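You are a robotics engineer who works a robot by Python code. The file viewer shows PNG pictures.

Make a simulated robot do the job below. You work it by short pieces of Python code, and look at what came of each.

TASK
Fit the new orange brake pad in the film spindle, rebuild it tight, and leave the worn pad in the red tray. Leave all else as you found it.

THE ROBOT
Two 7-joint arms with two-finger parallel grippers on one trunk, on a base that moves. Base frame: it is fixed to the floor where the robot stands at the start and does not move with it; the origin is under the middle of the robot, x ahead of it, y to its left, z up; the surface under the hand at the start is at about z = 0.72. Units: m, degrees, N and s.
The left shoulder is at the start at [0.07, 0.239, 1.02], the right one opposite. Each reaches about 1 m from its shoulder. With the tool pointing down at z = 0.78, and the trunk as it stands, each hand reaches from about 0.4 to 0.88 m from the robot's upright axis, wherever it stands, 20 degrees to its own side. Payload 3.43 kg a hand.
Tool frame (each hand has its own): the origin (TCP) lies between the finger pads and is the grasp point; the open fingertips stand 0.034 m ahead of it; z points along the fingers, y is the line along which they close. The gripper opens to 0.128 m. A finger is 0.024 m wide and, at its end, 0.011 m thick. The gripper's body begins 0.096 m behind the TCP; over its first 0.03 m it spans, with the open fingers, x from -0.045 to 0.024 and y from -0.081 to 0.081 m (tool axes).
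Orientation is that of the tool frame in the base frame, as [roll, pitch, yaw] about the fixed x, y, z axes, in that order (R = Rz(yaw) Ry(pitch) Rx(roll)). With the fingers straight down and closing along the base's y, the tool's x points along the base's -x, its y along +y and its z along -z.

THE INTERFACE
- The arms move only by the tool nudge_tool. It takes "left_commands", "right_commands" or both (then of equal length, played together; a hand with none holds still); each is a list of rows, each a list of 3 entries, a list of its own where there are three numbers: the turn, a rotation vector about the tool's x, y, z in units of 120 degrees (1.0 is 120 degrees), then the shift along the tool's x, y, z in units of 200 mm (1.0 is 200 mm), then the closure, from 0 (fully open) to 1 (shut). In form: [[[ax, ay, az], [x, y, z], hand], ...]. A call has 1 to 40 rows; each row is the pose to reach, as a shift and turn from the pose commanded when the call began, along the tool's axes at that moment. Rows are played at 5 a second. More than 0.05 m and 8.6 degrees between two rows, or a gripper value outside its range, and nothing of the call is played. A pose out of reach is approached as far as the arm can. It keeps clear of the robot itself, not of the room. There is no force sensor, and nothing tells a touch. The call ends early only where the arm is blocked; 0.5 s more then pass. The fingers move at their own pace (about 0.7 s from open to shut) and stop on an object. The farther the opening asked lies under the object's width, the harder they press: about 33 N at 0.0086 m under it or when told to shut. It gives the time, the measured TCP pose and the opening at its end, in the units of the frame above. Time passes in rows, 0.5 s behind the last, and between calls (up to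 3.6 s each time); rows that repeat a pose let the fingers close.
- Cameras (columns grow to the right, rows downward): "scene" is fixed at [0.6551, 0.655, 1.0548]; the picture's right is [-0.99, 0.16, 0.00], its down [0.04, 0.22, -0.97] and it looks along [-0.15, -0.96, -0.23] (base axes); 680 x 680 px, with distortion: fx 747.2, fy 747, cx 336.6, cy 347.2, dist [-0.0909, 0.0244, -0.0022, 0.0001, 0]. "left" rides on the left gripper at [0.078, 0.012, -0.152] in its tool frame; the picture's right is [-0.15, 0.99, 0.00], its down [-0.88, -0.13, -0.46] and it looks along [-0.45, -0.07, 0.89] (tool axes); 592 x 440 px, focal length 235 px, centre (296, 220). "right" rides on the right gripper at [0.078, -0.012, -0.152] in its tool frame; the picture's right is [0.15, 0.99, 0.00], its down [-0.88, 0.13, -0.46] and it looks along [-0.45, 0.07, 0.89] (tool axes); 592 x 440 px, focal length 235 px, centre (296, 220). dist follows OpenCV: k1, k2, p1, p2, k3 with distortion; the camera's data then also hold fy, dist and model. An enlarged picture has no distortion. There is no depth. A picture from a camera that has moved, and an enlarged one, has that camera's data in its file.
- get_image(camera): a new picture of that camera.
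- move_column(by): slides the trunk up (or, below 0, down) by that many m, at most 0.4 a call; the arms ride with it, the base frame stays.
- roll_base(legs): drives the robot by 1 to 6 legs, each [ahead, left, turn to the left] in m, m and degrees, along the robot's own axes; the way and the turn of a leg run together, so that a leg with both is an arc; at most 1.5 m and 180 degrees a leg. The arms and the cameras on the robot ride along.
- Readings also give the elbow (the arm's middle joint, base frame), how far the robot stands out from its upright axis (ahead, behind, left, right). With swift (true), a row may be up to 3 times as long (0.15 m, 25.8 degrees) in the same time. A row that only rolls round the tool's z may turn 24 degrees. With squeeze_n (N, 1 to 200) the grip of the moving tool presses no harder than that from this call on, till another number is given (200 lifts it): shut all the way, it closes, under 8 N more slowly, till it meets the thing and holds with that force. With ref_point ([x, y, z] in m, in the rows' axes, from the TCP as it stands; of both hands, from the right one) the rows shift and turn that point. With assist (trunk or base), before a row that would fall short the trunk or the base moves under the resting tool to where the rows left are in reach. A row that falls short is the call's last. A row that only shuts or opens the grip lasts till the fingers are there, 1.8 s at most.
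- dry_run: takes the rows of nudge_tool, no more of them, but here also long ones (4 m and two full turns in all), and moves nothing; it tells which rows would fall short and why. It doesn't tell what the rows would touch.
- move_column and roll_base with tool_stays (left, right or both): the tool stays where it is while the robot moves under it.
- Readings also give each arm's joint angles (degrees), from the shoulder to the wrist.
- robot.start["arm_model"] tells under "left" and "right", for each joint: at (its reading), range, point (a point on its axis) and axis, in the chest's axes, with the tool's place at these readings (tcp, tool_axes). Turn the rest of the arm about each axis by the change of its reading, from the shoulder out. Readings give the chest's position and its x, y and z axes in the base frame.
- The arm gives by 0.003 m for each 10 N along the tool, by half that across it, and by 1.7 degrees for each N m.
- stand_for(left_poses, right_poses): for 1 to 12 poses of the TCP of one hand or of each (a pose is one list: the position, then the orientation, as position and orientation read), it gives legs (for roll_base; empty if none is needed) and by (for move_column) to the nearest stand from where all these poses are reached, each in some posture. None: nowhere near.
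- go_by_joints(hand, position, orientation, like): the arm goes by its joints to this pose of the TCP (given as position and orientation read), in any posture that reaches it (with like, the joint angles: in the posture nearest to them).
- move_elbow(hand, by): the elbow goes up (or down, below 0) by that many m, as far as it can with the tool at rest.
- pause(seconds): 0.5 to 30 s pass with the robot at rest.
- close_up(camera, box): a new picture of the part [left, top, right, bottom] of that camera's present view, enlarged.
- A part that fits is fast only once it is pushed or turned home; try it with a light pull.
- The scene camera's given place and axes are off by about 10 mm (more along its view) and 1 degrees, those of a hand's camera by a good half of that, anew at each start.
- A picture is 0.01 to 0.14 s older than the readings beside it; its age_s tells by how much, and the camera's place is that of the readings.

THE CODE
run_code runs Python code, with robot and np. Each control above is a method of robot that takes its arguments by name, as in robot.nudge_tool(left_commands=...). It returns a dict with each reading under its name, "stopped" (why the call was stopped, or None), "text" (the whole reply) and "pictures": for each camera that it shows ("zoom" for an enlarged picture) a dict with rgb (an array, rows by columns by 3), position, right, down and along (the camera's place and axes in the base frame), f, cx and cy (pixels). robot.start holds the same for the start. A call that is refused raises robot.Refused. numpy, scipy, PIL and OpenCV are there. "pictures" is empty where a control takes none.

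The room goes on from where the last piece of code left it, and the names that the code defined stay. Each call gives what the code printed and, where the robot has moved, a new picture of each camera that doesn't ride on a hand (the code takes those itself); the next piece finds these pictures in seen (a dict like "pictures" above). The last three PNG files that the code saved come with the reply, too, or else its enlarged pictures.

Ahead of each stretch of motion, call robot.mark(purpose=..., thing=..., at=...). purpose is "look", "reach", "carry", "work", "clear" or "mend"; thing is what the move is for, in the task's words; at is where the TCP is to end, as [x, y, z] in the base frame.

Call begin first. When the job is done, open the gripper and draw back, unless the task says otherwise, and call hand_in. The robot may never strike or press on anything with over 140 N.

Request:
begin()

```text
The code runs in /workdir/runs/start0.
time_s: 0.0
left_position: [0.7408, 0.0571, 0.956]
left_orientation: [179.9, -0.1, 180.0]
left_grip_width: 0.128
left_joint angles: [92.9, 6.0, -60.5, 54.5, 73.9, -115.5, 45.6]
left_elbow: [0.5, 0.2551, 1.0578]
right_position: [0.5088, -0.3241, 0.9269]
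right_orientation: [179.9, -0.1, 180.0]
right_grip_width: 0.1281
right_joint angles: [85.9, 55.6, -59.4, 116.6, -79.5, 115.2, -117.3]
right_elbow: [0.3371, -0.5767, 1.0173]
trunk travel left (down, up): [-0.5, 0.44]
robot x, y, heading: [-0.0013, 0.001, 0.0]
stands out: [0.799, 0.299, 0.343, 0.662]
chest position: [0.0043, -0.0021, 1.0186]
chest axes: [[1.0, 0.0, -0.0046], [0.0, 1.0, 0.0014], [0.0046, -0.0014, 1.0]]
at 0 s; pictures: scene
```

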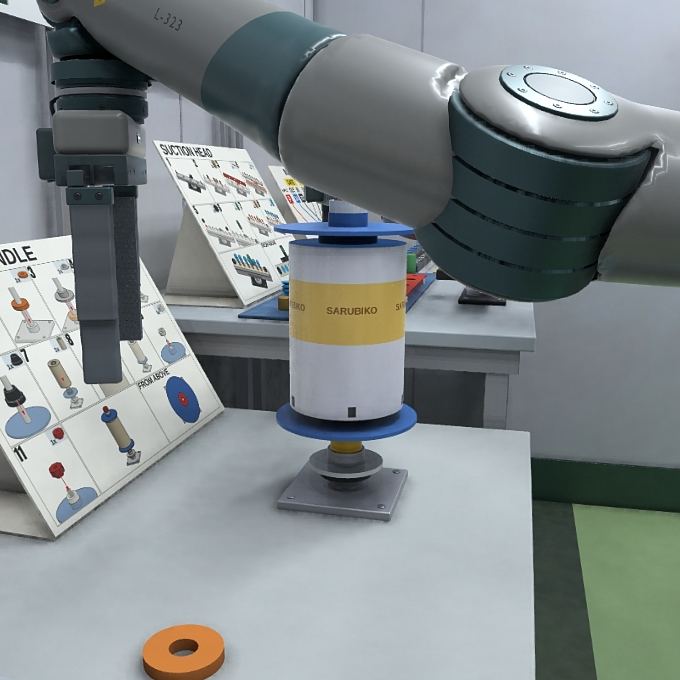

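```python
from PIL import Image
import json
def save(p,name):
    Image.fromarray(np.asarray(p['rgb']).astype(np.uint8)).save(name)
print(robot.start.keys())
print(robot.start['arm_model'])
for c in ['left','right']:
    r=robot.get_image(camera=c)
    p=r['pictures'][c]
    print({k:v for k,v in p.items() if k!='rgb'})
    save(p,c+'.png')
print({k:v for k,v in robot.start['pictures']['scene'].items() if k!='rgb'})
```

```text
dict_keys(['stopped', 'text', 'time_s', 'left_position', 'left_orientation', 'left_grip_width', 'left_joint angles', 'left_elbow', 'right_position', 'right_orientation', 'right_grip_width', 'right_joint angles', 'right_elbow', 'trunk travel left (down, up)', 'robot x, y, heading', 'stands out', 'chest position', 'chest axes', 'pictures', 'arm_model'])
{'left': {'at': [92.9, 5.97, -60.53, 54.51, 73.94, -115.51, 45.6], 'range': [[-66.0, 170.0], [-23.0, 147.0], [-147.0, 147.0], [2.0, 144.0], [-164.0, 164.0], [-115.0, 115.0], [-172.0, 172.0]], 'point': [[0.0654, 0.1647, 0.0004], [0.0654, 0.2408, 0.0003], [0.193, 0.2542, 0.0074], [0.4928, 0.2572, 0.04], [0.5857, 0.207, 0.0791], [0.7295, 0.0596, 0.179], [0.7299, 0.0595, 0.124]], 'axis': [[0.0, -1.0, 0.0014], [-0.0551, 0.0014, 0.9985], [-0.9931, -0.1041, -0.0547], [0.0991, -0.4905, -0.8658], [-0.6281, 0.644, -0.4367], [-0.7143, -0.6999, -0.0047], [-0.0081, 0.0015, 1.0]], 'slides': [False, False, False, False, False, False, False], 'tcp': [0.7314, 0.0592, -0.057], 'tool_axes': [[-1.0, -0.0002, -0.0081], [-0.0002, 1.0, -0.0015], [0.0081, -0.0015, -1.0]]}, 'right': {'at': [85.89, 55.59, -59.39, 116.57, -79.51, 115.2, -117.35], 'range': [[-66.0, 170.0], [-23.0, 147.0], [-147.0, 147.0], [2.0, 144.0], [-164.0, 164.0], [-115.0, 115.0], [-172.0, 172.0]], 'point': [[0.0653, -0.1619, 0.0009], [0.0653, -0.238, 0.001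], [0.1378, -0.3441, -0.0037], [0.3311, -0.5756, 0.0002], [0.4028, -0.5059, 0.0519], [0.4971, -0.3218, 0.1498], [0.4976, -0.3219, 0.0948]], 'axis': [[0.0, -1.0, 0.0014], [-0.0672, -0.0014, -0.9977], [0.5638, -0.8251, -0.0368], [-0.3613, -0.2865, 0.8873], [0.4121, 0.8046, 0.4276], [-0.8882, 0.4593, -0.0082], [0.0082, -0.002, -1.0]], 'slides': [False, False, False, False, False, False, False], 'tcp': [0.4991, -0.3222, -0.0862], 'tool_axes': [[-1.0, -0.0001, -0.0082], [-0.0001, 1.0, -0.002], [0.0082, -0.002, -1.0]]}}
{'position': array([0.6615, 0.0685, 1.1092]), 'right': array([1.463e-01, 9.893e-01, 5.000e-04]), 'down': array([ 0.8809, -0.1305,  0.4549]), 'along': array([ 0.4501, -0.0661, -0.8906]), 'f': 235.2, 'cx': 296.0, 'cy': 220.0, 'age_s': 0.032}
{'position': array([ 0.4317, -0.3384,  1.0783]), 'right': array([-1.464e-01,  9.892e-01, -9.000e-04]), 'down': array([0.881 , 0.1308, 0.4546]), 'along': array([ 0.4499,  0.0657, -0.8907]), 'f': 235.2, 'cx': 296.0, 'cy': 220.0, 'age_s': 0.038}
{'position': array([0.6551, 0.655 , 1.0548]), 'right': array([-0.9878,  0.1558,  0.    ]), 'down': array([ 0.0354,  0.2241, -0.9739]), 'along': array([-0.1518, -0.962 , -0.2268]), 'f': 747.2, 'cx': 336.6, 'cy': 347.2, 'fy': 747.0, 'dist': array([-0.0909,  0.0244, -0.0022,  0.0001,  0.    ]), 'model': 'radial', 'age_s': 0.098}
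at 0 s; pictures: left.png, right.png
```

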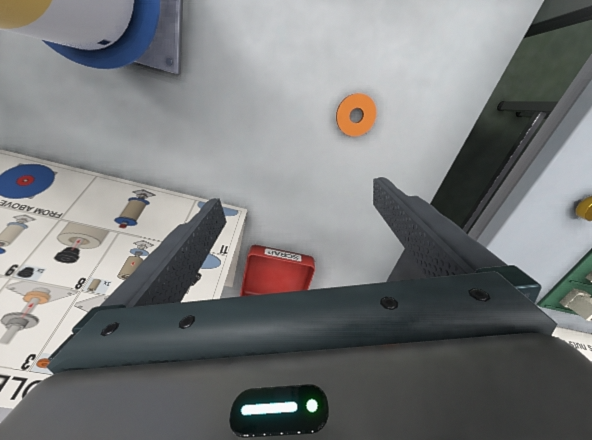

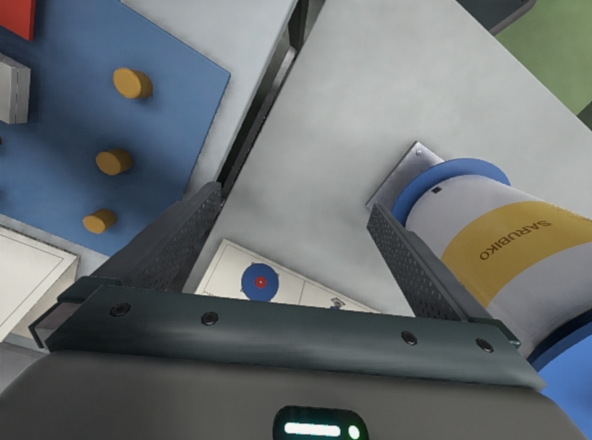

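```python
r=robot.close_up(camera='scene',box=[0,230,240,550]); save(r['pictures']['zoom'],'a.png')
r=robot.close_up(camera='scene',box=[260,380,440,540]); save(r['pictures']['zoom'],'b.png')
r=robot.close_up(camera='scene',box=[260,150,440,300]); save(r['pictures']['zoom'],'c.png')
```

```text
at 0 s; pictures: a.png, b.png, c.png
```

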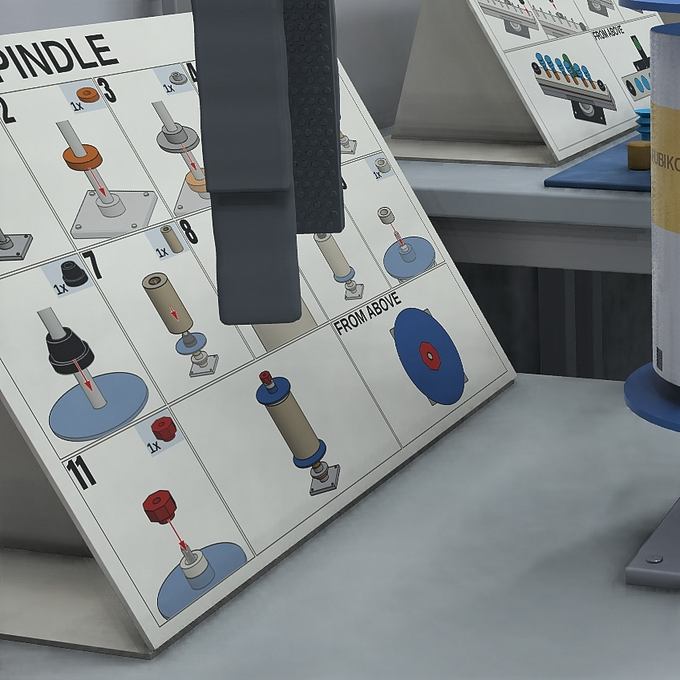

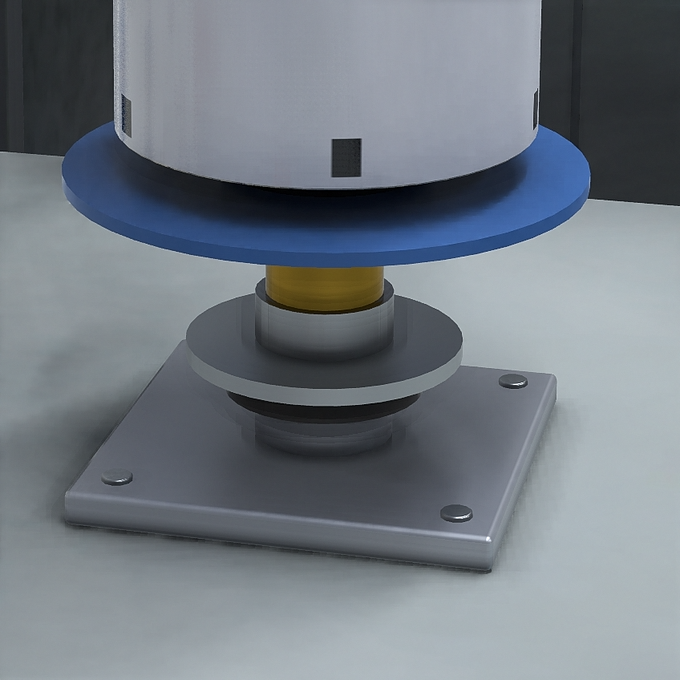

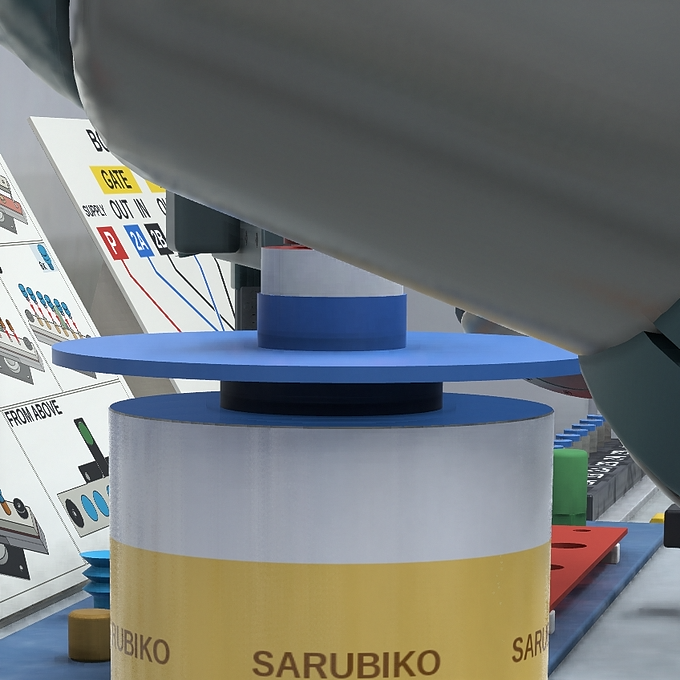

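```python
r=robot.close_up(camera='left',box=[0,140,260,400]); save(r['pictures']['zoom'],'a.png')
r=robot.close_up(camera='left',box=[200,200,360,320]); save(r['pictures']['zoom'],'b.png')
r=robot.close_up(camera='right',box=[350,120,592,440]); save(r['pictures']['zoom'],'c.png')
```

```text
at 0 s; pictures: a.png, b.png, c.png
```

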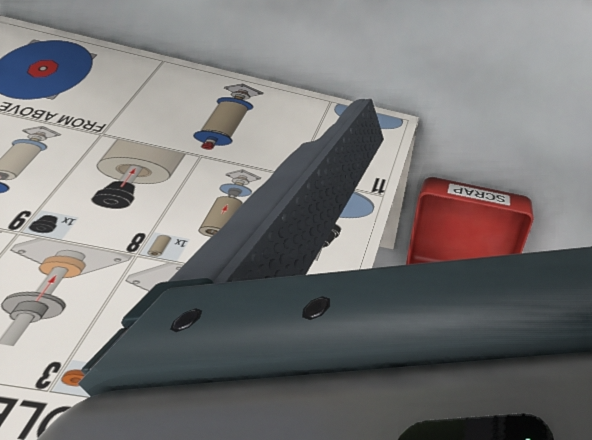

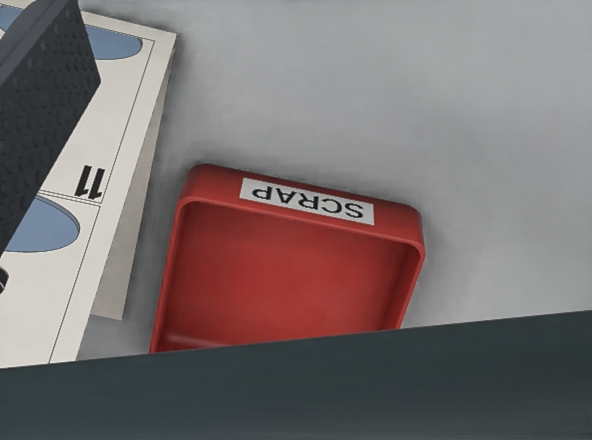

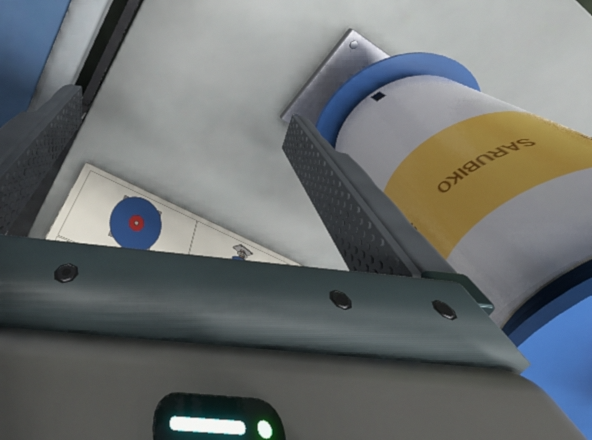

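```python
import cv2
from scipy.spatial.transform import Rotation as Rot
def ray(p,u,v):
    fy=p.get('fy',p['f'])
    if 'dist' in p and p['dist'] is not None:
        K=np.array([[p['f'],0,p['cx']],[0,fy,p['cy']],[0,0,1.]])
        x,y=cv2.undistortPoints(np.array([[[u,v]]],float),K,np.array(p['dist'],float))[0,0]
    else:
        x,y=(u-p['cx'])/p['f'],(v-p['cy'])/fy
    d=np.array(p['along'])+x*np.array(p['right'])+y*np.array(p['down'])
    return np.array(p['position']),d
def onz(p,u,v,z):
    o,d=ray(p,u,v); return o+d*(z-o[2])/d[2]
def proj(p,P):
    P=np.atleast_2d(P)-np.array(p['position'])
    c=np.stack([P@np.array(p['right']),P@np.array(p['down']),P@np.array(p['along'])],1)
    x=c[:,0]/c[:,2];y=c[:,1]/c[:,2]
    if 'dist' in p and p['dist'] is not None:
        k1,k2,p1,p2,k3=p['dist'];r2=x*x+y*y;f=1+k1*r2+k2*r2*r2+k3*r2**3
        x,y=x*f+2*p1*x*y+p2*(r2+2*x*x),y*f+p1*(r2+2*y*y)+2*p2*x*y
    return np.stack([p['f']*x+p['cx'],p.get('fy',p['f'])*y+p['cy']],1)
def tri(*obs):
    A=np.zeros((3,3));b=np.zeros(3)
    for p,u,v in obs:
        o,d=ray(p,u,v);d=d/np.linalg.norm(d);M=np.eye(3)-np.outer(d,d);A+=M;b+=M@o
    X=np.linalg.solve(A,b)
    return X,[np.round(proj(p,X)[0]-[u,v],1) for p,u,v in obs]
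np.set_printoptions(precision=4,suppress=True,linewidth=160)
S0=robot.get_image(camera='scene')['pictures']['scene']
L0=robot.get_image(camera='left')['pictures']['left']
R0=robot.get_image(camera='right')['pictures']['right']
print('pad',tri((S0,183.5,646),(L0,356.5,115.5)))
print('board corner R',tri((S0,224,408),(R0,223,238)))
print('board corner L',tri((S0,54,539),(L0,247,208)))
for n,(u,v) in dict(tab_far_r=(530,432),tab_near_r=(535,679),tab_far_l=(225,408),plateFL=(277,508),plateFR=(390,521),plateBR=(407,476),pad=(183.5,652)).items():
    print(n,onz(S0,u,v,0.72))
for n,(u,v) in dict(e1=(541,0),e2=(432,205),tray1=(250,250),tray2=(314,262),plate=(179,74),board=(247,208),board2=(0,150)).items():
    print('L',n,onz(L0,u,v,0.72))
for n,(u,v) in dict(e1=(325,0),e2=(222,205),f1=(455,0),f2=(592,128),plate=(418,141),plate2=(367,205),board=(223,238)).items():
    print('R',n,onz(R0,u,v,0.72))
```

```text
pad (array([0.6949, 0.1582, 0.7112]), [array([-2.3, -0. ]), array([-0.1, -1.2])])
board corner R (array([ 0.6617, -0.4341,  0.7147]), [array([-4.2, -3. ]), array([ 1.5, -4.1])])
board corner L (array([ 0.8292, -0.05  ,  0.7016]), [array([0.6, 0.1]), array([0.1, 0.3])])
tab_far_r [ 0.254  -0.2312  0.72  ]
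tab_near_r [0.4532 0.2475 0.72  ]
tab_far_l [ 0.6541 -0.4018  0.72  ]
plateFL [ 0.6055 -0.0532  0.72  ]
plateFR [ 0.4972 -0.006   0.72  ]
plateBR [ 0.4527 -0.114   0.72  ]
pad [0.6919 0.1784 0.72  ]
L e1 [0.596  0.3899 0.72  ]
L e2 [0.8641 0.2862 0.72  ]
L tray1 [ 0.911  -0.0606  0.72  ]
L tray2 [0.959  0.0619 0.72  ]
L plate [ 0.6053 -0.0898  0.72  ]
L board [ 0.8211 -0.0446  0.72  ]
L board2 [ 0.6629 -0.4138  0.72  ]
R e1 [ 0.3249 -0.3206  0.72  ]
R e2 [ 0.6031 -0.4373  0.72  ]
R f1 [ 0.3029 -0.1718  0.72  ]
R f2 [0.4053 0.0835 0.72  ]
R plate [ 0.4585 -0.1548  0.72  ]
R plate2 [ 0.5678 -0.1998  0.72  ]
R board [ 0.6674 -0.4353  0.72  ]
at 0 s; pictures: none, as the robot has not moved
```

```python
def ortho(p,z,x0=0.1,x1=1.2,y0=-0.7,y1=0.5,res=0.0015):
    xs=np.arange(x1,x0,-res);ys=np.arange(y1,y0,-res)
    X,Y=np.meshgrid(xs,ys,indexing='ij')
    P=np.stack([X.ravel(),Y.ravel(),np.full(X.size,z)],1)
    uv=proj(p,P)
    dep=(P-p['position'])@p['along']
    if 'dist' in p:
        rr=np.linalg.norm(np.cross(P-p['position'],p['along']),axis=1)/np.maximum(dep,1e-6); uv[rr>0.9]=-10
    uv[dep<0.01]=-10
    uv=uv.reshape(X.shape+(2,)).astype(np.float32)
    im=cv2.remap(np.asarray(p['rgb']),uv[...,0],uv[...,1],cv2.INTER_LINEAR)
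    return im
def grid(im,x0=0.1,x1=1.2,y0=-0.7,y1=0.5,res=0.0015,step=0.1):
    im=im.copy()
    for x in np.arange(np.ceil(x0/step)*step,x1,step):
        r=int((x1-x)/res);cv2.line(im,(0,r),(im.shape[1],r),(255,255,0),1);cv2.putText(im,'%.2f'%x,(2,r-2),0,0.4,(255,0,0),1)
    for y in np.arange(np.ceil(y0/step)*step,y1,step):
        c=int((y1-y)/res);cv2.line(im,(c,0),(c,im.shape[0]),(255,255,0),1);cv2.putText(im,'%.2f'%y,(c+2,12),0,0.4,(255,0,0),1)
    return im
for p,n in [(S0,'a'),(L0,'b'),(R0,'c')]:
    Image.fromarray(grid(ortho(p,0.705))).save(n+'.png')
```

```text
at 0 s; pictures: a.png, b.png, c.png
```

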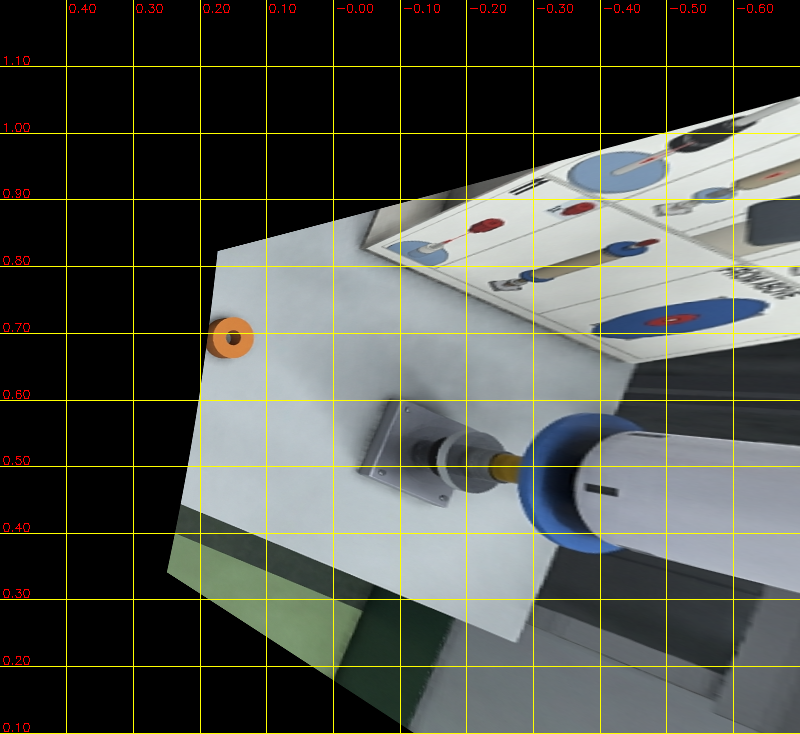

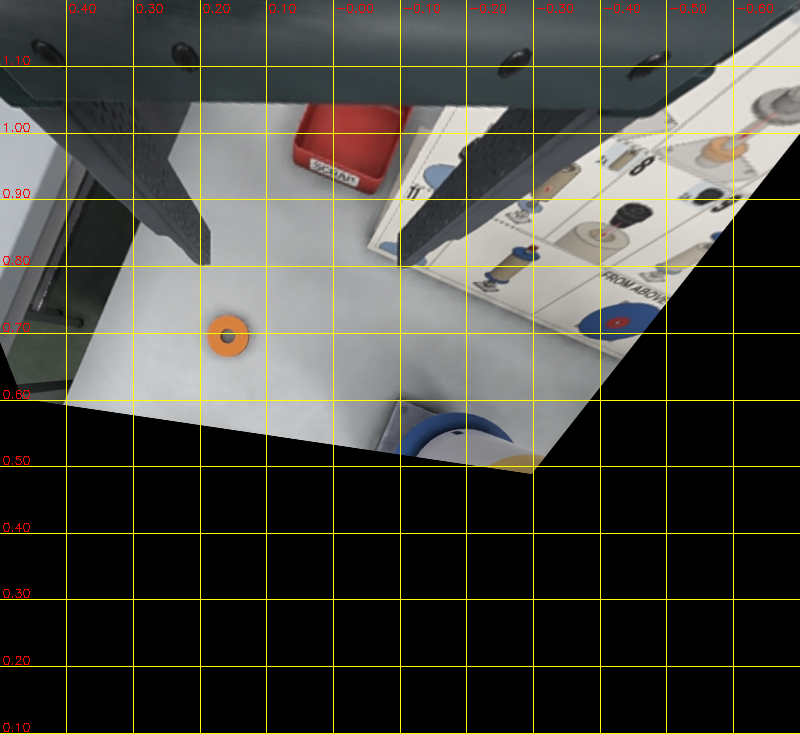

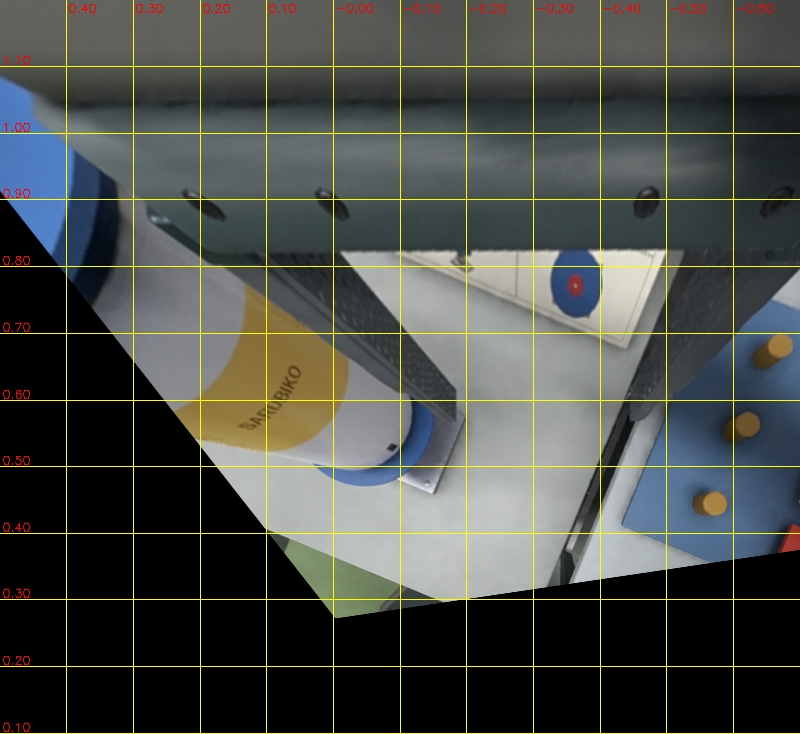

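```python
r=robot.close_up(camera='scene',box=[10,420,120,530]); save(r['pictures']['zoom'],'a.png')
print({k:v for k,v in r['pictures']['zoom'].items() if k!='rgb'})
r=robot.close_up(camera='scene',box=[0,255,110,365]); save(r['pictures']['zoom'],'b.png')
r=robot.close_up(camera='scene',box=[100,310,220,480]); save(r['pictures']['zoom'],'c.png')
```

```text
{'position': array([0.6551, 0.655 , 1.0548]), 'right': array([-0.9878,  0.1558,  0.    ]), 'down': array([ 0.0354,  0.2241, -0.9739]), 'along': array([-0.1518, -0.962 , -0.2268]), 'f': 4385.4, 'cx': 1962.8, 'cy': -426.9, 'age_s': 0.098}
at 0 s; pictures: a.png, b.png, c.png
```

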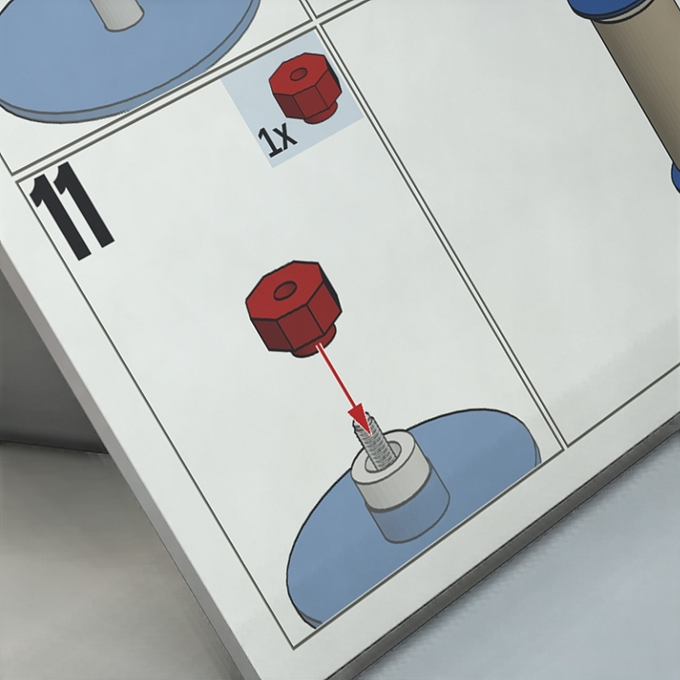

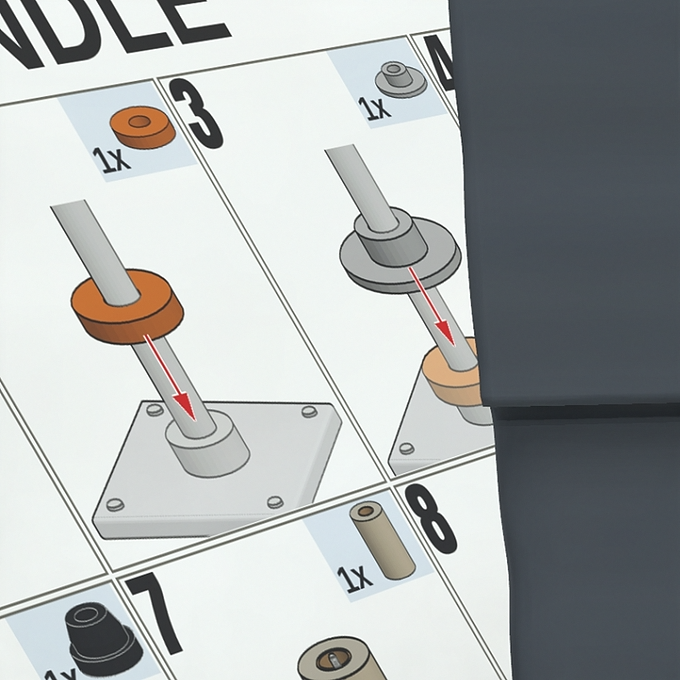

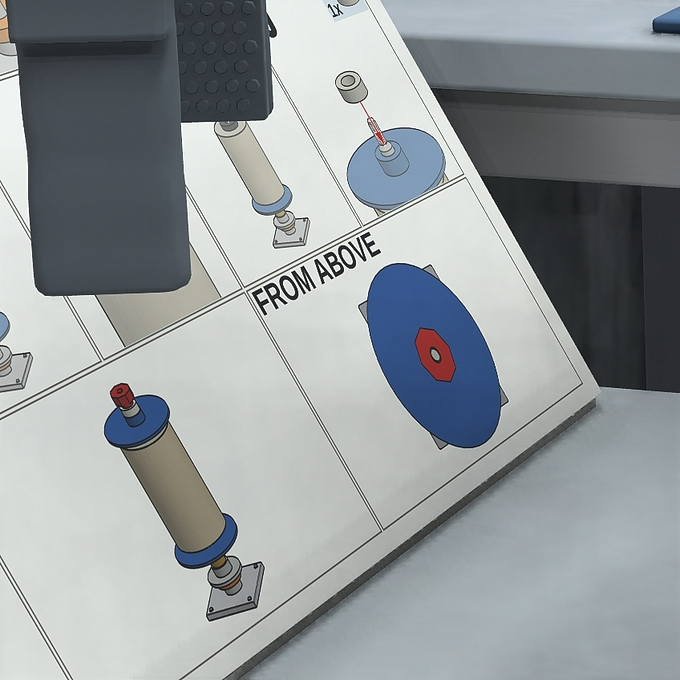

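```python
def zoom(cam,box,name=None):
    p=robot.close_up(camera=cam,box=[int(b) for b in box])['pictures']['zoom']
    if name: save(p,name)
    return p
Zb0=zoom('scene',[268,395,428,535],'a.png')
Zt0=zoom('scene',[268,170,428,300])
Zg0=zoom('scene',[0,0,220,400],'b.png')
Zl0=zoom('left',[100,0,220,90],'c.png')
Zr0=zoom('right',[360,125,480,215])
```

```text
at 0 s; pictures: a.png, b.png, c.png
```

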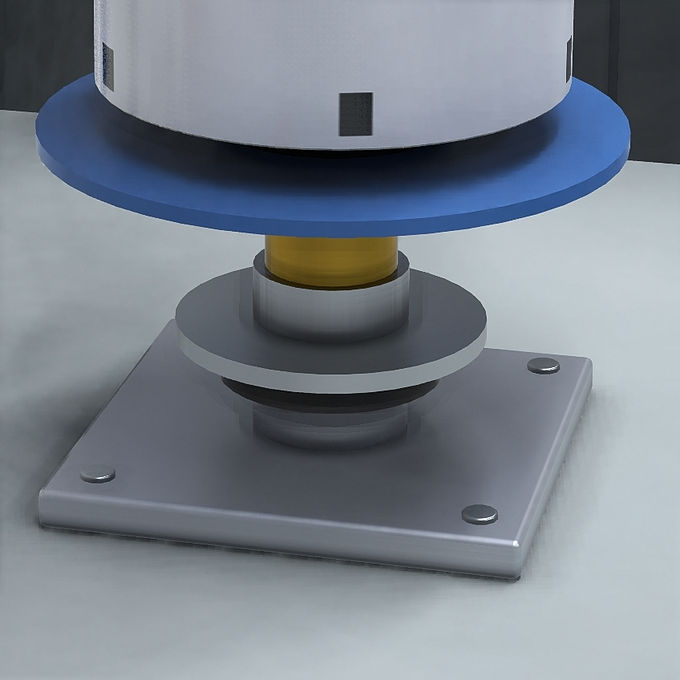

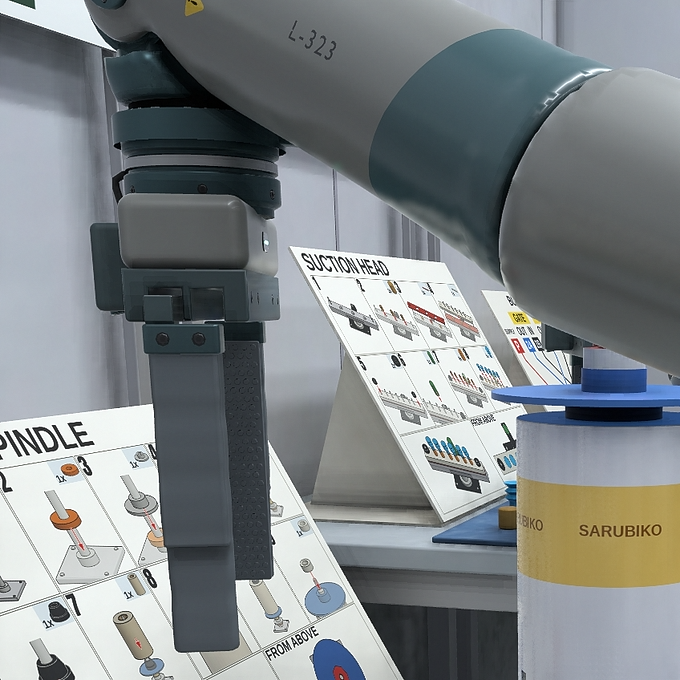

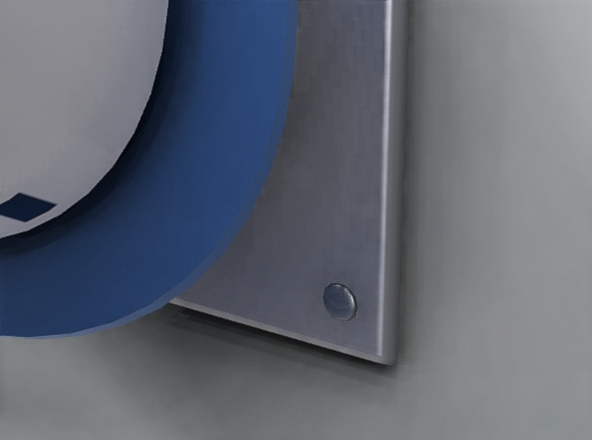

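```python
save(Zt0,'a.png');save(Zr0,'b.png')
Zp0=zoom('scene',[130,600,240,680],'c.png')
```

```text
at 0 s; pictures: a.png, b.png, c.png
```

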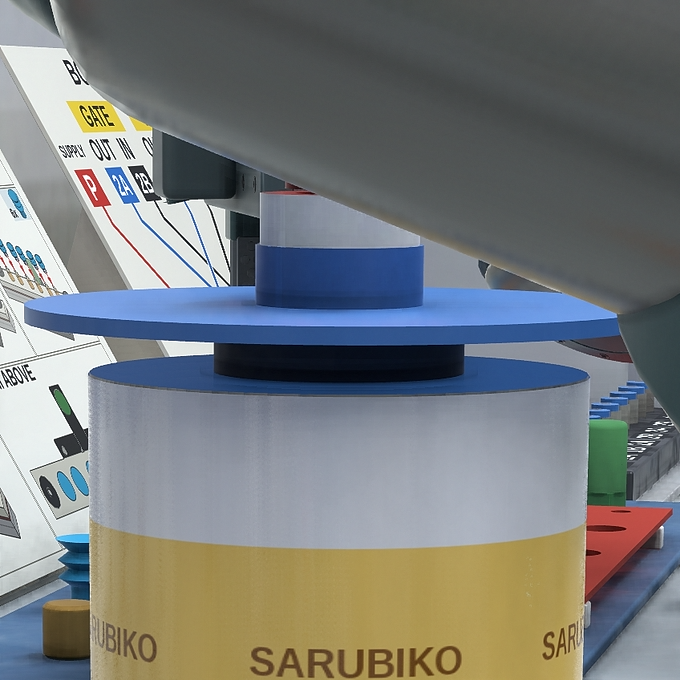

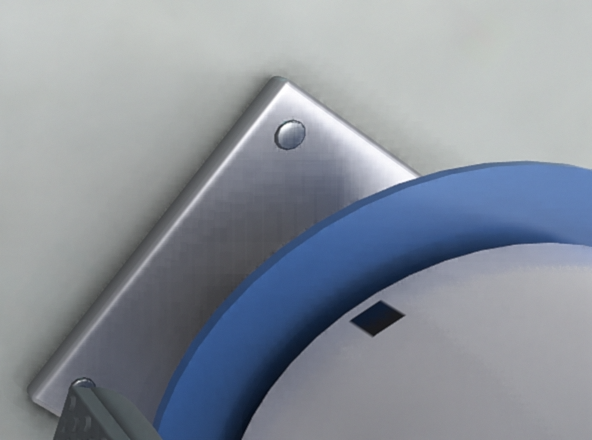

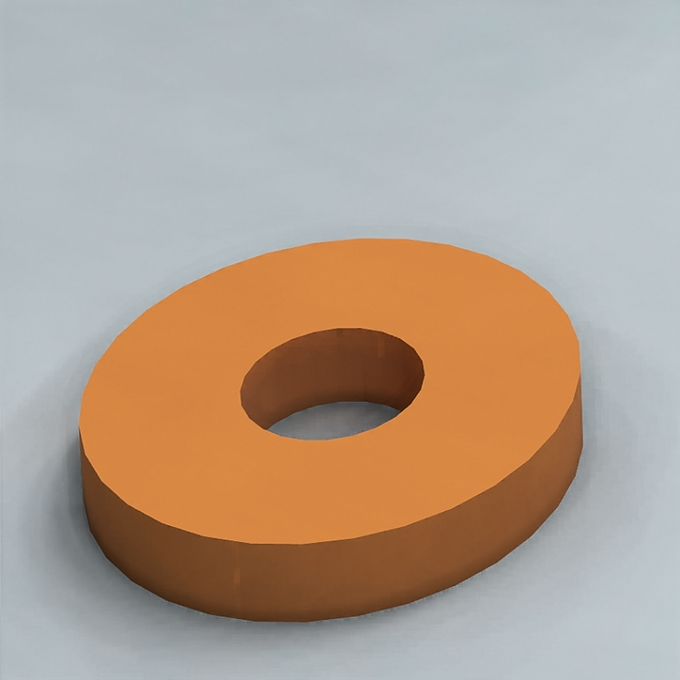

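```python
FL,e=tri((Zb0,97,472.5),(Zl0,340,301));print(FL,e)
BR,e=tri((Zb0,543,364.5),(Zr0,290,134));print(BR,e)
print('mid',(FL+BR)/2,np.linalg.norm(FL-BR))
for z in [0.71,0.715,0.72]:
    a,b,c=onz(Zb0,97,472.5,z),onz(Zb0,479,512.5,z),onz(Zb0,543,364.5,z)
    print(z,(a+c)/2,np.linalg.norm(a-b),np.linalg.norm(b-c),np.degrees(np.arctan2(*(a-b)[[1,0]])),np.degrees(np.arctan2(*(b-c)[[1,0]])))
def cyl(p,ul,ur,v_side,axis,fronts):
    # radius from silhouette, heights from front-most points
    out=[]
    o,d1=ray(p,ul,v_side);o,d2=ray(p,ur,v_side)
    a1,a2=np.arctan2(d1[1],d1[0]),np.arctan2(d2[1],d2[0])
    D=np.linalg.norm(axis-o[:2]);R=D*np.sin(abs(a1-a2)/2)
    am=(a1+a2)/2; off=D*np.sin(am-np.arctan2(*(axis-o[:2])[::-1]))
    for v in fronts:
        o,d=ray(p,(ul+ur)/2,v); out.append(round(o[2]+d[2]/np.linalg.norm(d[:2])*(D-R),4))
    return round(2*R,4),round(off,4),out
ax=np.array([0.5235,-0.102])
print('boss',cyl(Zb0,253,407,420,ax,[450]))
print('worn',cyl(Zb0,219,441,372,ax,[413]))
print('disc',cyl(Zb0,175,487,318,ax,[393,374]))
print('hub',cyl(Zb0,253,410,265,ax,[342,290]))
print('brass',cyl(Zb0,265,398,245,ax,[288,236]))
print('lfl',cyl(Zb0,35,631,125,ax,[236,220]))
print('roll',cyl(Zb0,94,573,70,ax,[150]))
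print('roll',cyl(Zt0,88,590,376,ax,[395]))
print('cone',cyl(Zt0,214,464,360,ax,[381]))
print('ufl',cyl(Zt0,24,654,310,ax,[344,326]))
print('uhub',cyl(Zt0,256,423,275,ax,[310,248]))
print('white',cyl(Zt0,260,419,230,ax,[194]))
print('pad',cyl(Zp0,80,581,395,np.array([0.695,0.158]),[620,543]))
print('padhole',cyl(Zp0,240,425,385,np.array([0.695,0.158]),[439]))
```

```text
[ 0.5869 -0.1027  0.7093] [array([-1. ,  0.1]), array([-0.5, -1.1])]
[ 0.4667 -0.143   0.7152] [array([-28.7,  -0.9]), array([ 15.5, -24.6])]
mid [ 0.5268 -0.1228  0.7122] 0.12694823568270364
0.71 [ 0.5213 -0.1273  0.71  ] 0.10045616119259834 0.09860176531844865 -22.68646437919425 67.20937295404504
0.715 [ 0.5233 -0.116   0.715 ] 0.0989994303168356 0.09717192533413242 -22.68646437919426 67.20937295404504
0.72 [ 0.5252 -0.1046  0.72  ] 0.09754269944107287 0.09574208534981618 -22.68646437919427 67.20937295404504
boss (np.float64(0.0403), np.float64(0.0019), [np.float64(0.7205)])
worn (np.float64(0.0578), np.float64(0.002), [np.float64(0.7344)])
disc (np.float64(0.0809), np.float64(0.0018), [np.float64(0.7447), np.float64(0.7498)])
hub (np.float64(0.0406), np.float64(0.0016), [np.float64(0.75), np.float64(0.764)])
brass (np.float64(0.0343), np.float64(0.0017), [np.float64(0.7633), np.float64(0.7772)])
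lfl (np.float64(0.1517), np.float64(0.0015), [np.float64(0.7989), np.float64(0.8028)])
roll (np.float64(0.1216), np.float64(0.0013), [np.float64(0.8148)])
roll (np.float64(0.121), np.float64(0.0006), [np.float64(0.9865)])
cone (np.float64(0.0604), np.float64(0.0005), [np.float64(0.9868)])
ufl (np.float64(0.1509), np.float64(0.0007), [np.float64(0.999), np.float64(1.0028)])
uhub (np.float64(0.0401), np.float64(0.0005), [np.float64(1.0024), np.float64(1.0167)])
white (np.float64(0.0381), np.float64(0.0005), [np.float64(1.0291)])
pad (np.float64(0.0603), np.float64(-0.0018), [np.float64(0.6992), np.float64(0.7095)])
padhole (np.float64(0.0223), np.float64(-0.0017), [np.float64(0.7098)])
at 0 s; pictures: none, as the robot has not moved
```

```python
from scipy.optimize import least_squares
AM=robot.start['arm_model']
def fk(h,q,full=False):
    m=AM[h];R=np.eye(3);t=np.zeros(3);pts=[];axs=[]
    for i in range(7):
        a=np.array(m['axis'][i]);a=a/np.linalg.norm(a);p=np.array(m['point'][i])
        pts.append(R@p+t);axs.append(R@a)
        Ri=Rot.from_rotvec(a*np.radians(q[i]-m['at'][i])).as_matrix()
        t=R@(p-Ri@p)+t;R=R@Ri
    P=R@np.array(m['tcp'])+t;Rt=R@np.array(m['tool_axes']).T
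    return (P,Rt,np.array(pts),np.array(axs)) if full else (P,Rt)
def toolR(az,tilt,camup=True):
    # az: heading of the fingers, tilt: below horizontal; camup: tool x on the upper side
    a,t=np.radians(az),np.radians(tilt)
    z=np.array([np.cos(a)*np.cos(t),np.sin(a)*np.cos(t),-np.sin(t)])
    x=np.array([np.cos(a)*np.sin(t),np.sin(a)*np.sin(t),np.cos(t)])
    if not camup:x=-x
    return np.stack([x,np.cross(z,x),z],1)
def ik(h,P,R,q0,elb=None,w=0.3,it=60):
    q=np.array(q0,float);rg=np.array(AM[h]['range'])
    for k in range(it):
        p,r,pts,axs=fk(h,q,True)
        e=np.r_[P-p,0.3*Rot.from_matrix(R@r.T).as_rotvec()]
        J=np.r_[np.cross(axs,p-pts).T,0.3*axs.T]
        Ji=J.T@np.linalg.inv(J@J.T+1e-4*np.eye(6))
        mid=rg.mean(1);hw=(rg[:,1]-rg[:,0])/2
        g=-((q-mid)/hw)**5*0.3
        dq=Ji@e+(np.eye(7)-Ji@J)@g*(1 if k<it-8 else 0)
        dq=dq/max(1,np.abs(dq).max()/0.3)
        q=np.clip(q+np.degrees(dq),rg[:,0],rg[:,1])
    p,r,pts,axs=fk(h,q,True)
    err=np.linalg.norm(P-p)+0.3*Rot.from_matrix(R@r.T).magnitude()
    return q,err,np.minimum(q-rg[:,0],rg[:,1]-q).min(),pts
for h in ['left','right']:
    m=AM[h];p=np.array(m['point']);print(np.linalg.norm(p[3]-p[1]),np.linalg.norm(p[5]-p[3]),np.linalg.norm(np.array(m['tcp'])-p[5]))
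def show(h,name,u,v,z,az,tilt,stand,q0,camup=True):
    P=np.array([u-stand[0],v-stand[1],z-stand[2]])
    q,err,mar,pts=ik(h,P,toolR(az,tilt,camup),q0)
    print('%-5s %-12s err %.3f mar %3.0f'%(h,name,err,mar),np.round(q),'elbow',np.round(pts[3]+stand,2))
    return q
for stand in [np.array([0,0.1,1.25])]:
    q=show('left','nut',0.525,0.1,1.06,0,90,stand,AM['left']['at'],False)
    q=show('left','park',0.66,0.27,0.74,0,90,stand,q,False)
    for az in [-30,-45,-60,-75]:
        qq=show('left','low%d'%az,0.525,0.1,0.74,az,25,stand,q)
        show('left','high',0.525,0.1,1.09,az,25,stand,qq)
    show('left','pad',0.58,0.414,0.725,0,25,stand,qq)
    show('left','tray',0.93,0.37,0.735,-10,35,stand-[0,0,0.2],qq)
    for az in [30,45,60,75]:
        qq=show('right','low%d'%az,0.525,0.1,0.785,az,0,stand,AM['right']['at'])
        show('right','high',0.525,0.1,1.09,az,0,stand,qq)
        show('right','rollhigh',0.525,0.1,1.17,az,15,stand,qq)
    show('right','rollpark',0.66,-0.07,0.8,20,15,stand,qq)
```

```text
0.4295530351423442 0.3382213032912031 0.2360079871529775
0.4296789964613118 0.3381576555395427 0.23600881339475438
left  nut          err 0.000 mar  32 [101.  17. -98. 105. 100. -83.  87.] elbow [0.48 0.43 1.33]
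left  park         err 0.000 mar  39 [ 63.  25. -86.  72.  69. -76.  49.] elbow [0.42 0.49 1.07]
left  low-30       err 0.000 mar  10 [-13. -13.  -8. 107.  24. -40. 136.] elbow [0.   0.24 0.84]
left  high         err 0.000 mar   0 [  16.  -23.  -16.  144.   -0. -103.  162.] elbow [0.2  0.17 0.88]
left  low-45       err 0.000 mar  19 [ -8.  -4. -10. 105.  40. -49. 129.] elbow [0.04 0.3  0.82]
left  high         err 0.000 mar   3 [  21.  -14.  -10.  141.   24. -106.  164.] elbow [0.25 0.23 0.88]
left  low-60       err 0.000 mar  29 [ -1.   6. -16. 100.  56. -54. 123.] elbow [0.09 0.38 0.82]
left  high         err 0.000 mar   5 [  26.   -3.   -9.  135.   47. -102.  167.] elbow [0.28 0.32 0.88]
left  low-75       err 0.000 mar  51 [ 18.  28. -47.  93.  85. -38. 119.] elbow [0.21 0.52 0.89]
left  high         err 0.000 mar   7 [ 32.  12. -16. 127.  68. -88. 165.] elbow [0.32 0.42 0.91]
left  pad          err 0.000 mar  10 [ -4. -13.  26. 104.  31. -40. 134.] elbow [0.07 0.26 0.83]
left  tray         err 0.000 mar  10 [ 57. -13.  44.  59.  -6. -57. 134.] elbow [0.43 0.27 0.84]
right low30        err 0.000 mar  41 [ -2.  18. -43. 100. -91. -15. -77.] elbow [ 0.08 -0.25  0.84]
right high         err 0.000 mar   2 [  47.   33.  -78.  142.  -26.  -71. -110.] elbow [ 0.35 -0.34  1.  ]
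right rollhigh     err 0.045 mar   0 [ 82.  31. -86. 144.  12. -88. -96.] elbow [ 0.45 -0.33  1.2 ]
right low45        err 0.000 mar  46 [ 21.  33. -73.  98. -96. -25. -50.] elbow [ 0.21 -0.35  0.9 ]
right high         err 0.000 mar   5 [  55.   42.  -83.  139.  -23.  -48. -100.] elbow [ 0.34 -0.4   1.06]
right rollhigh     err 0.005 mar   0 [  83.   41.  -86.  144.   16.  -60. -103.] elbow [ 0.41 -0.4   1.21]
right low60        err 0.000 mar  43 [   3.   20.  -32.   93.  -63.   29. -100.] elbow [ 0.12 -0.27  0.84]
right high         err 0.000 mar  12 [ 61.  48. -86. 132. -26. -24. -89.] elbow [ 0.34 -0.44  1.11]
right rollhigh     err 0.000 mar   6 [  92.   48.  -97.  138.   19.  -31. -106.] elbow [ 0.38 -0.43  1.26]
right low75        err 0.000 mar  46 [  12.   23.  -37.   85.  -56.   44. -102.] elbow [ 0.18 -0.29  0.86]
right high         err 0.000 mar  21 [ 48.  46. -64. 123. -80.  12. -36.] elbow [ 0.31 -0.43  1.05]
right rollhigh     err 0.000 mar  16 [  61.   44.  -56.  128. -101.   37.    2.] elbow [ 0.36 -0.42  1.11]
right rollpark     err 0.000 mar  44 [ 31.  42. -70. 100. -40. -35. -87.] elbow [ 0.25 -0.4   0.97]
at 0 s; pictures: none, as the robot has not moved
```

```python
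TH=np.radians(-22.7); RT=Rot.from_euler('z',TH).as_matrix()
def B(u,v,z): return RT@np.array([u,v,z])        # table axes -> base frame
def T(P): return RT.T@np.asarray(P)
def TR(az,tilt,camup=True): return RT@toolR(az,tilt,camup)
def pose(r,h): return np.array(r[h+'_position']),Rot.from_euler('xyz',r[h+'_orientation'],degrees=True).as_matrix()
ST={'r':robot.start,'cmd':{},'grip':{'left':0.,'right':0.}}
def resync(r,hands=('left','right')):
    ST['r']=r
    for h in hands: ST['cmd'][h]=pose(r,h)
def rep(r=None):
    r=r or ST['r']
    print('t',r['time_s'],'stopped',r['stopped'],'chest',r['chest position'],'base',r['robot x, y, heading'])
    for h in ['left','right']:
        P,R=pose(r,h);Pc,Rc=ST['cmd'][h]
        print(' ',h,'T',T(P),'err mm',np.round(1e3*T(P-Pc),1),'deg',np.round(np.degrees(T(Rot.from_matrix(R@Rc.T).as_rotvec())),1),'w',r[h+'_grip_width'],'q',r[h+'_joint angles'],'elb',np.round(T(r[h+'_elbow']),2))
robot.mark(purpose='reach',thing='red nut of the film spindle',at=[0.523,-0.11,1.07])
r=robot.move_column(by=0.22); print(r['stopped'],r['chest position'],r['left_position'])
r=robot.roll_base(legs=[[0.004,0.122,-22.7]])
resync(r);rep();print(r['text'])
L1=robot.get_image(camera='left')['pictures']['left'];save(L1,'a.png')
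R1=robot.get_image(camera='right')['pictures']['right'];save(R1,'b.png')
```

```text
None [0.0057, -0.0023, 1.2374] [0.7402, 0.0573, 1.1752]
t 5.5 stopped None chest [0.0322, 0.1163, 1.2399] base [0.0242, 0.1183, -21.5]
  left T [0.719  0.1895 1.1755] err mm [0. 0. 0.] deg [0. 0. 0.] w 0.128 q [92.9, 6.0, -60.6, 54.5, 74.0, -115.6, 45.6] elb [0.47 0.39 1.28]
  right T [ 0.4925 -0.1955  1.1475] err mm [0. 0. 0.] deg [0. 0. 0.] w 0.1281 q [86.0, 55.7, -59.4, 116.6, -79.3, 115.2, -117.3] elb [ 0.32 -0.45  1.24]
time_s: 5.5
left_position: [0.7364, -0.1026, 1.1755]
left_orientation: [179.7, 0.0, 158.4]
left_grip_width: 0.128
left_joint angles: [92.9, 6.0, -60.6, 54.5, 74.0, -115.6, 45.6]
left_elbow: [0.5826, 0.1738, 1.2791]
right_position: [0.3789, -0.3704, 1.1475]
right_orientation: [179.9, -0.1, 158.3]
right_grip_width: 0.1281
right_joint angles: [86.0, 55.7, -59.4, 116.6, -79.3, 115.2, -117.3]
right_elbow: [0.124, -0.5418, 1.235]
trunk travel left (down, up): [-0.719, 0.221]
robot x, y, heading: [0.0242, 0.1183, -21.5]
stands out: [0.8, 0.299, 0.342, 0.663]
chest position: [0.0322, 0.1163, 1.2399]
chest axes: [[0.929, -0.3701, -0.0047], [0.3702, 0.929, 0.0016], [0.0038, -0.0032, 1.0]]
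at 6 s; pictures: scene, a.png, b.png
```

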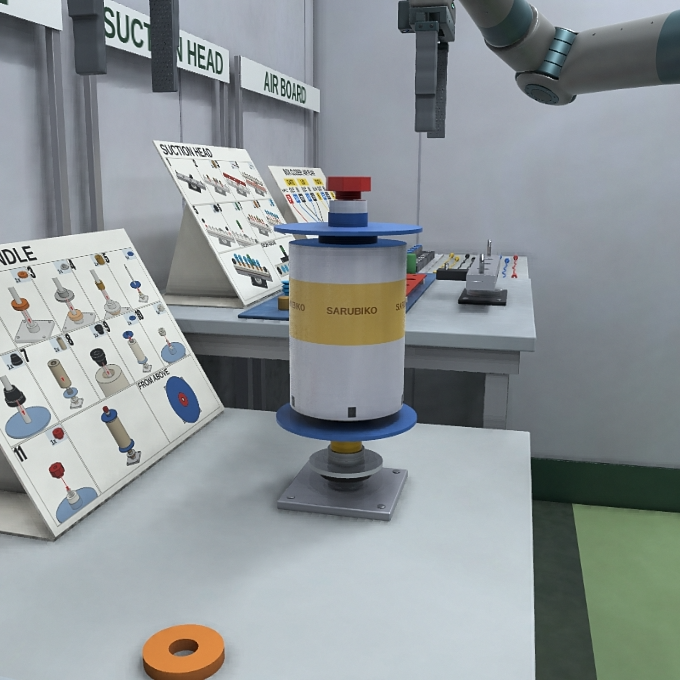

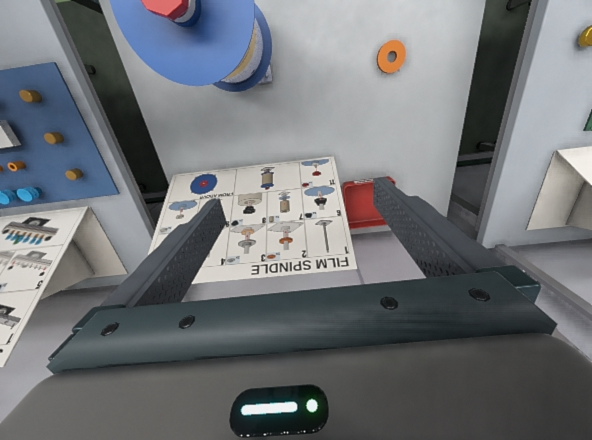

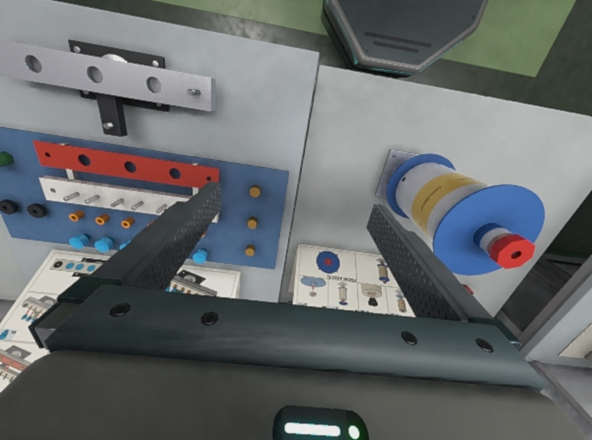

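```python
S1=seen['scene']
Zs1=zoom('scene',[45,240,160,355],'a.png')
Zs2=zoom('scene',[85,295,200,410],'b.png')
Zn1=zoom('scene',[295,150,405,260],'c.png')
```

```text
at 6 s; pictures: a.png, b.png, c.png
```

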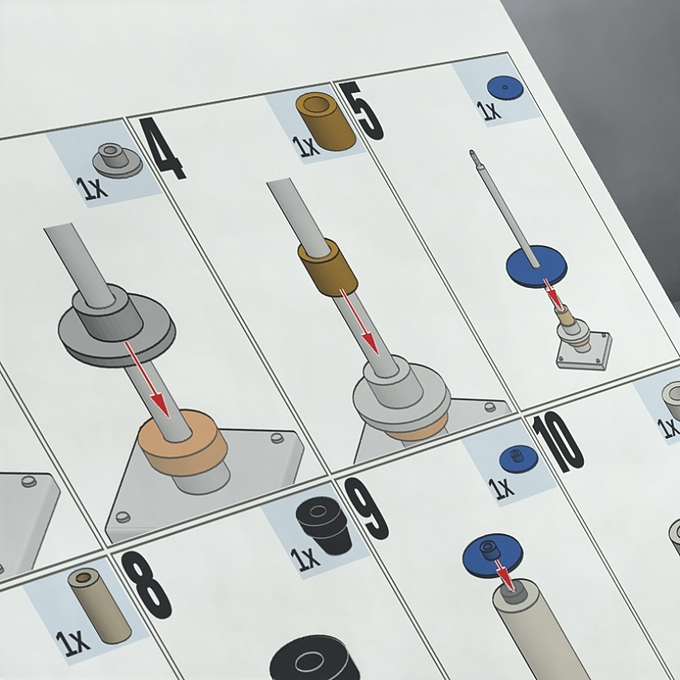

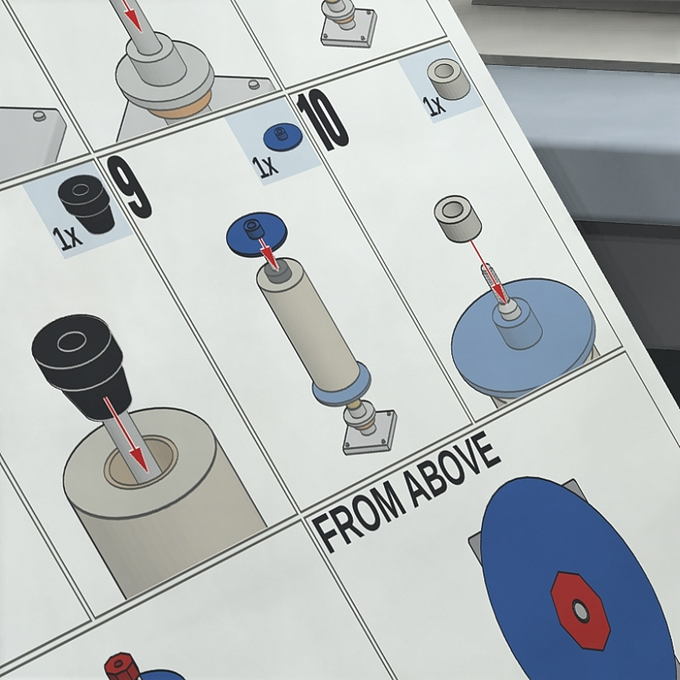

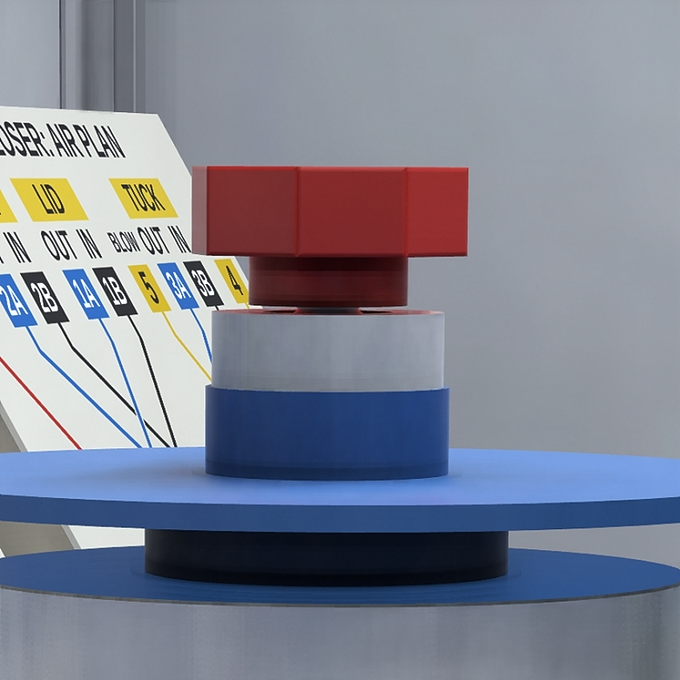

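```python
Zrn1=zoom('right',[460,205,560,280],'a.png')
Zln1=zoom('left',[120,0,220,75],'b.png')
Zlb1=zoom('left',[210,145,410,295],'c.png')
```

```text
at 6 s; pictures: a.png, b.png, c.png
```

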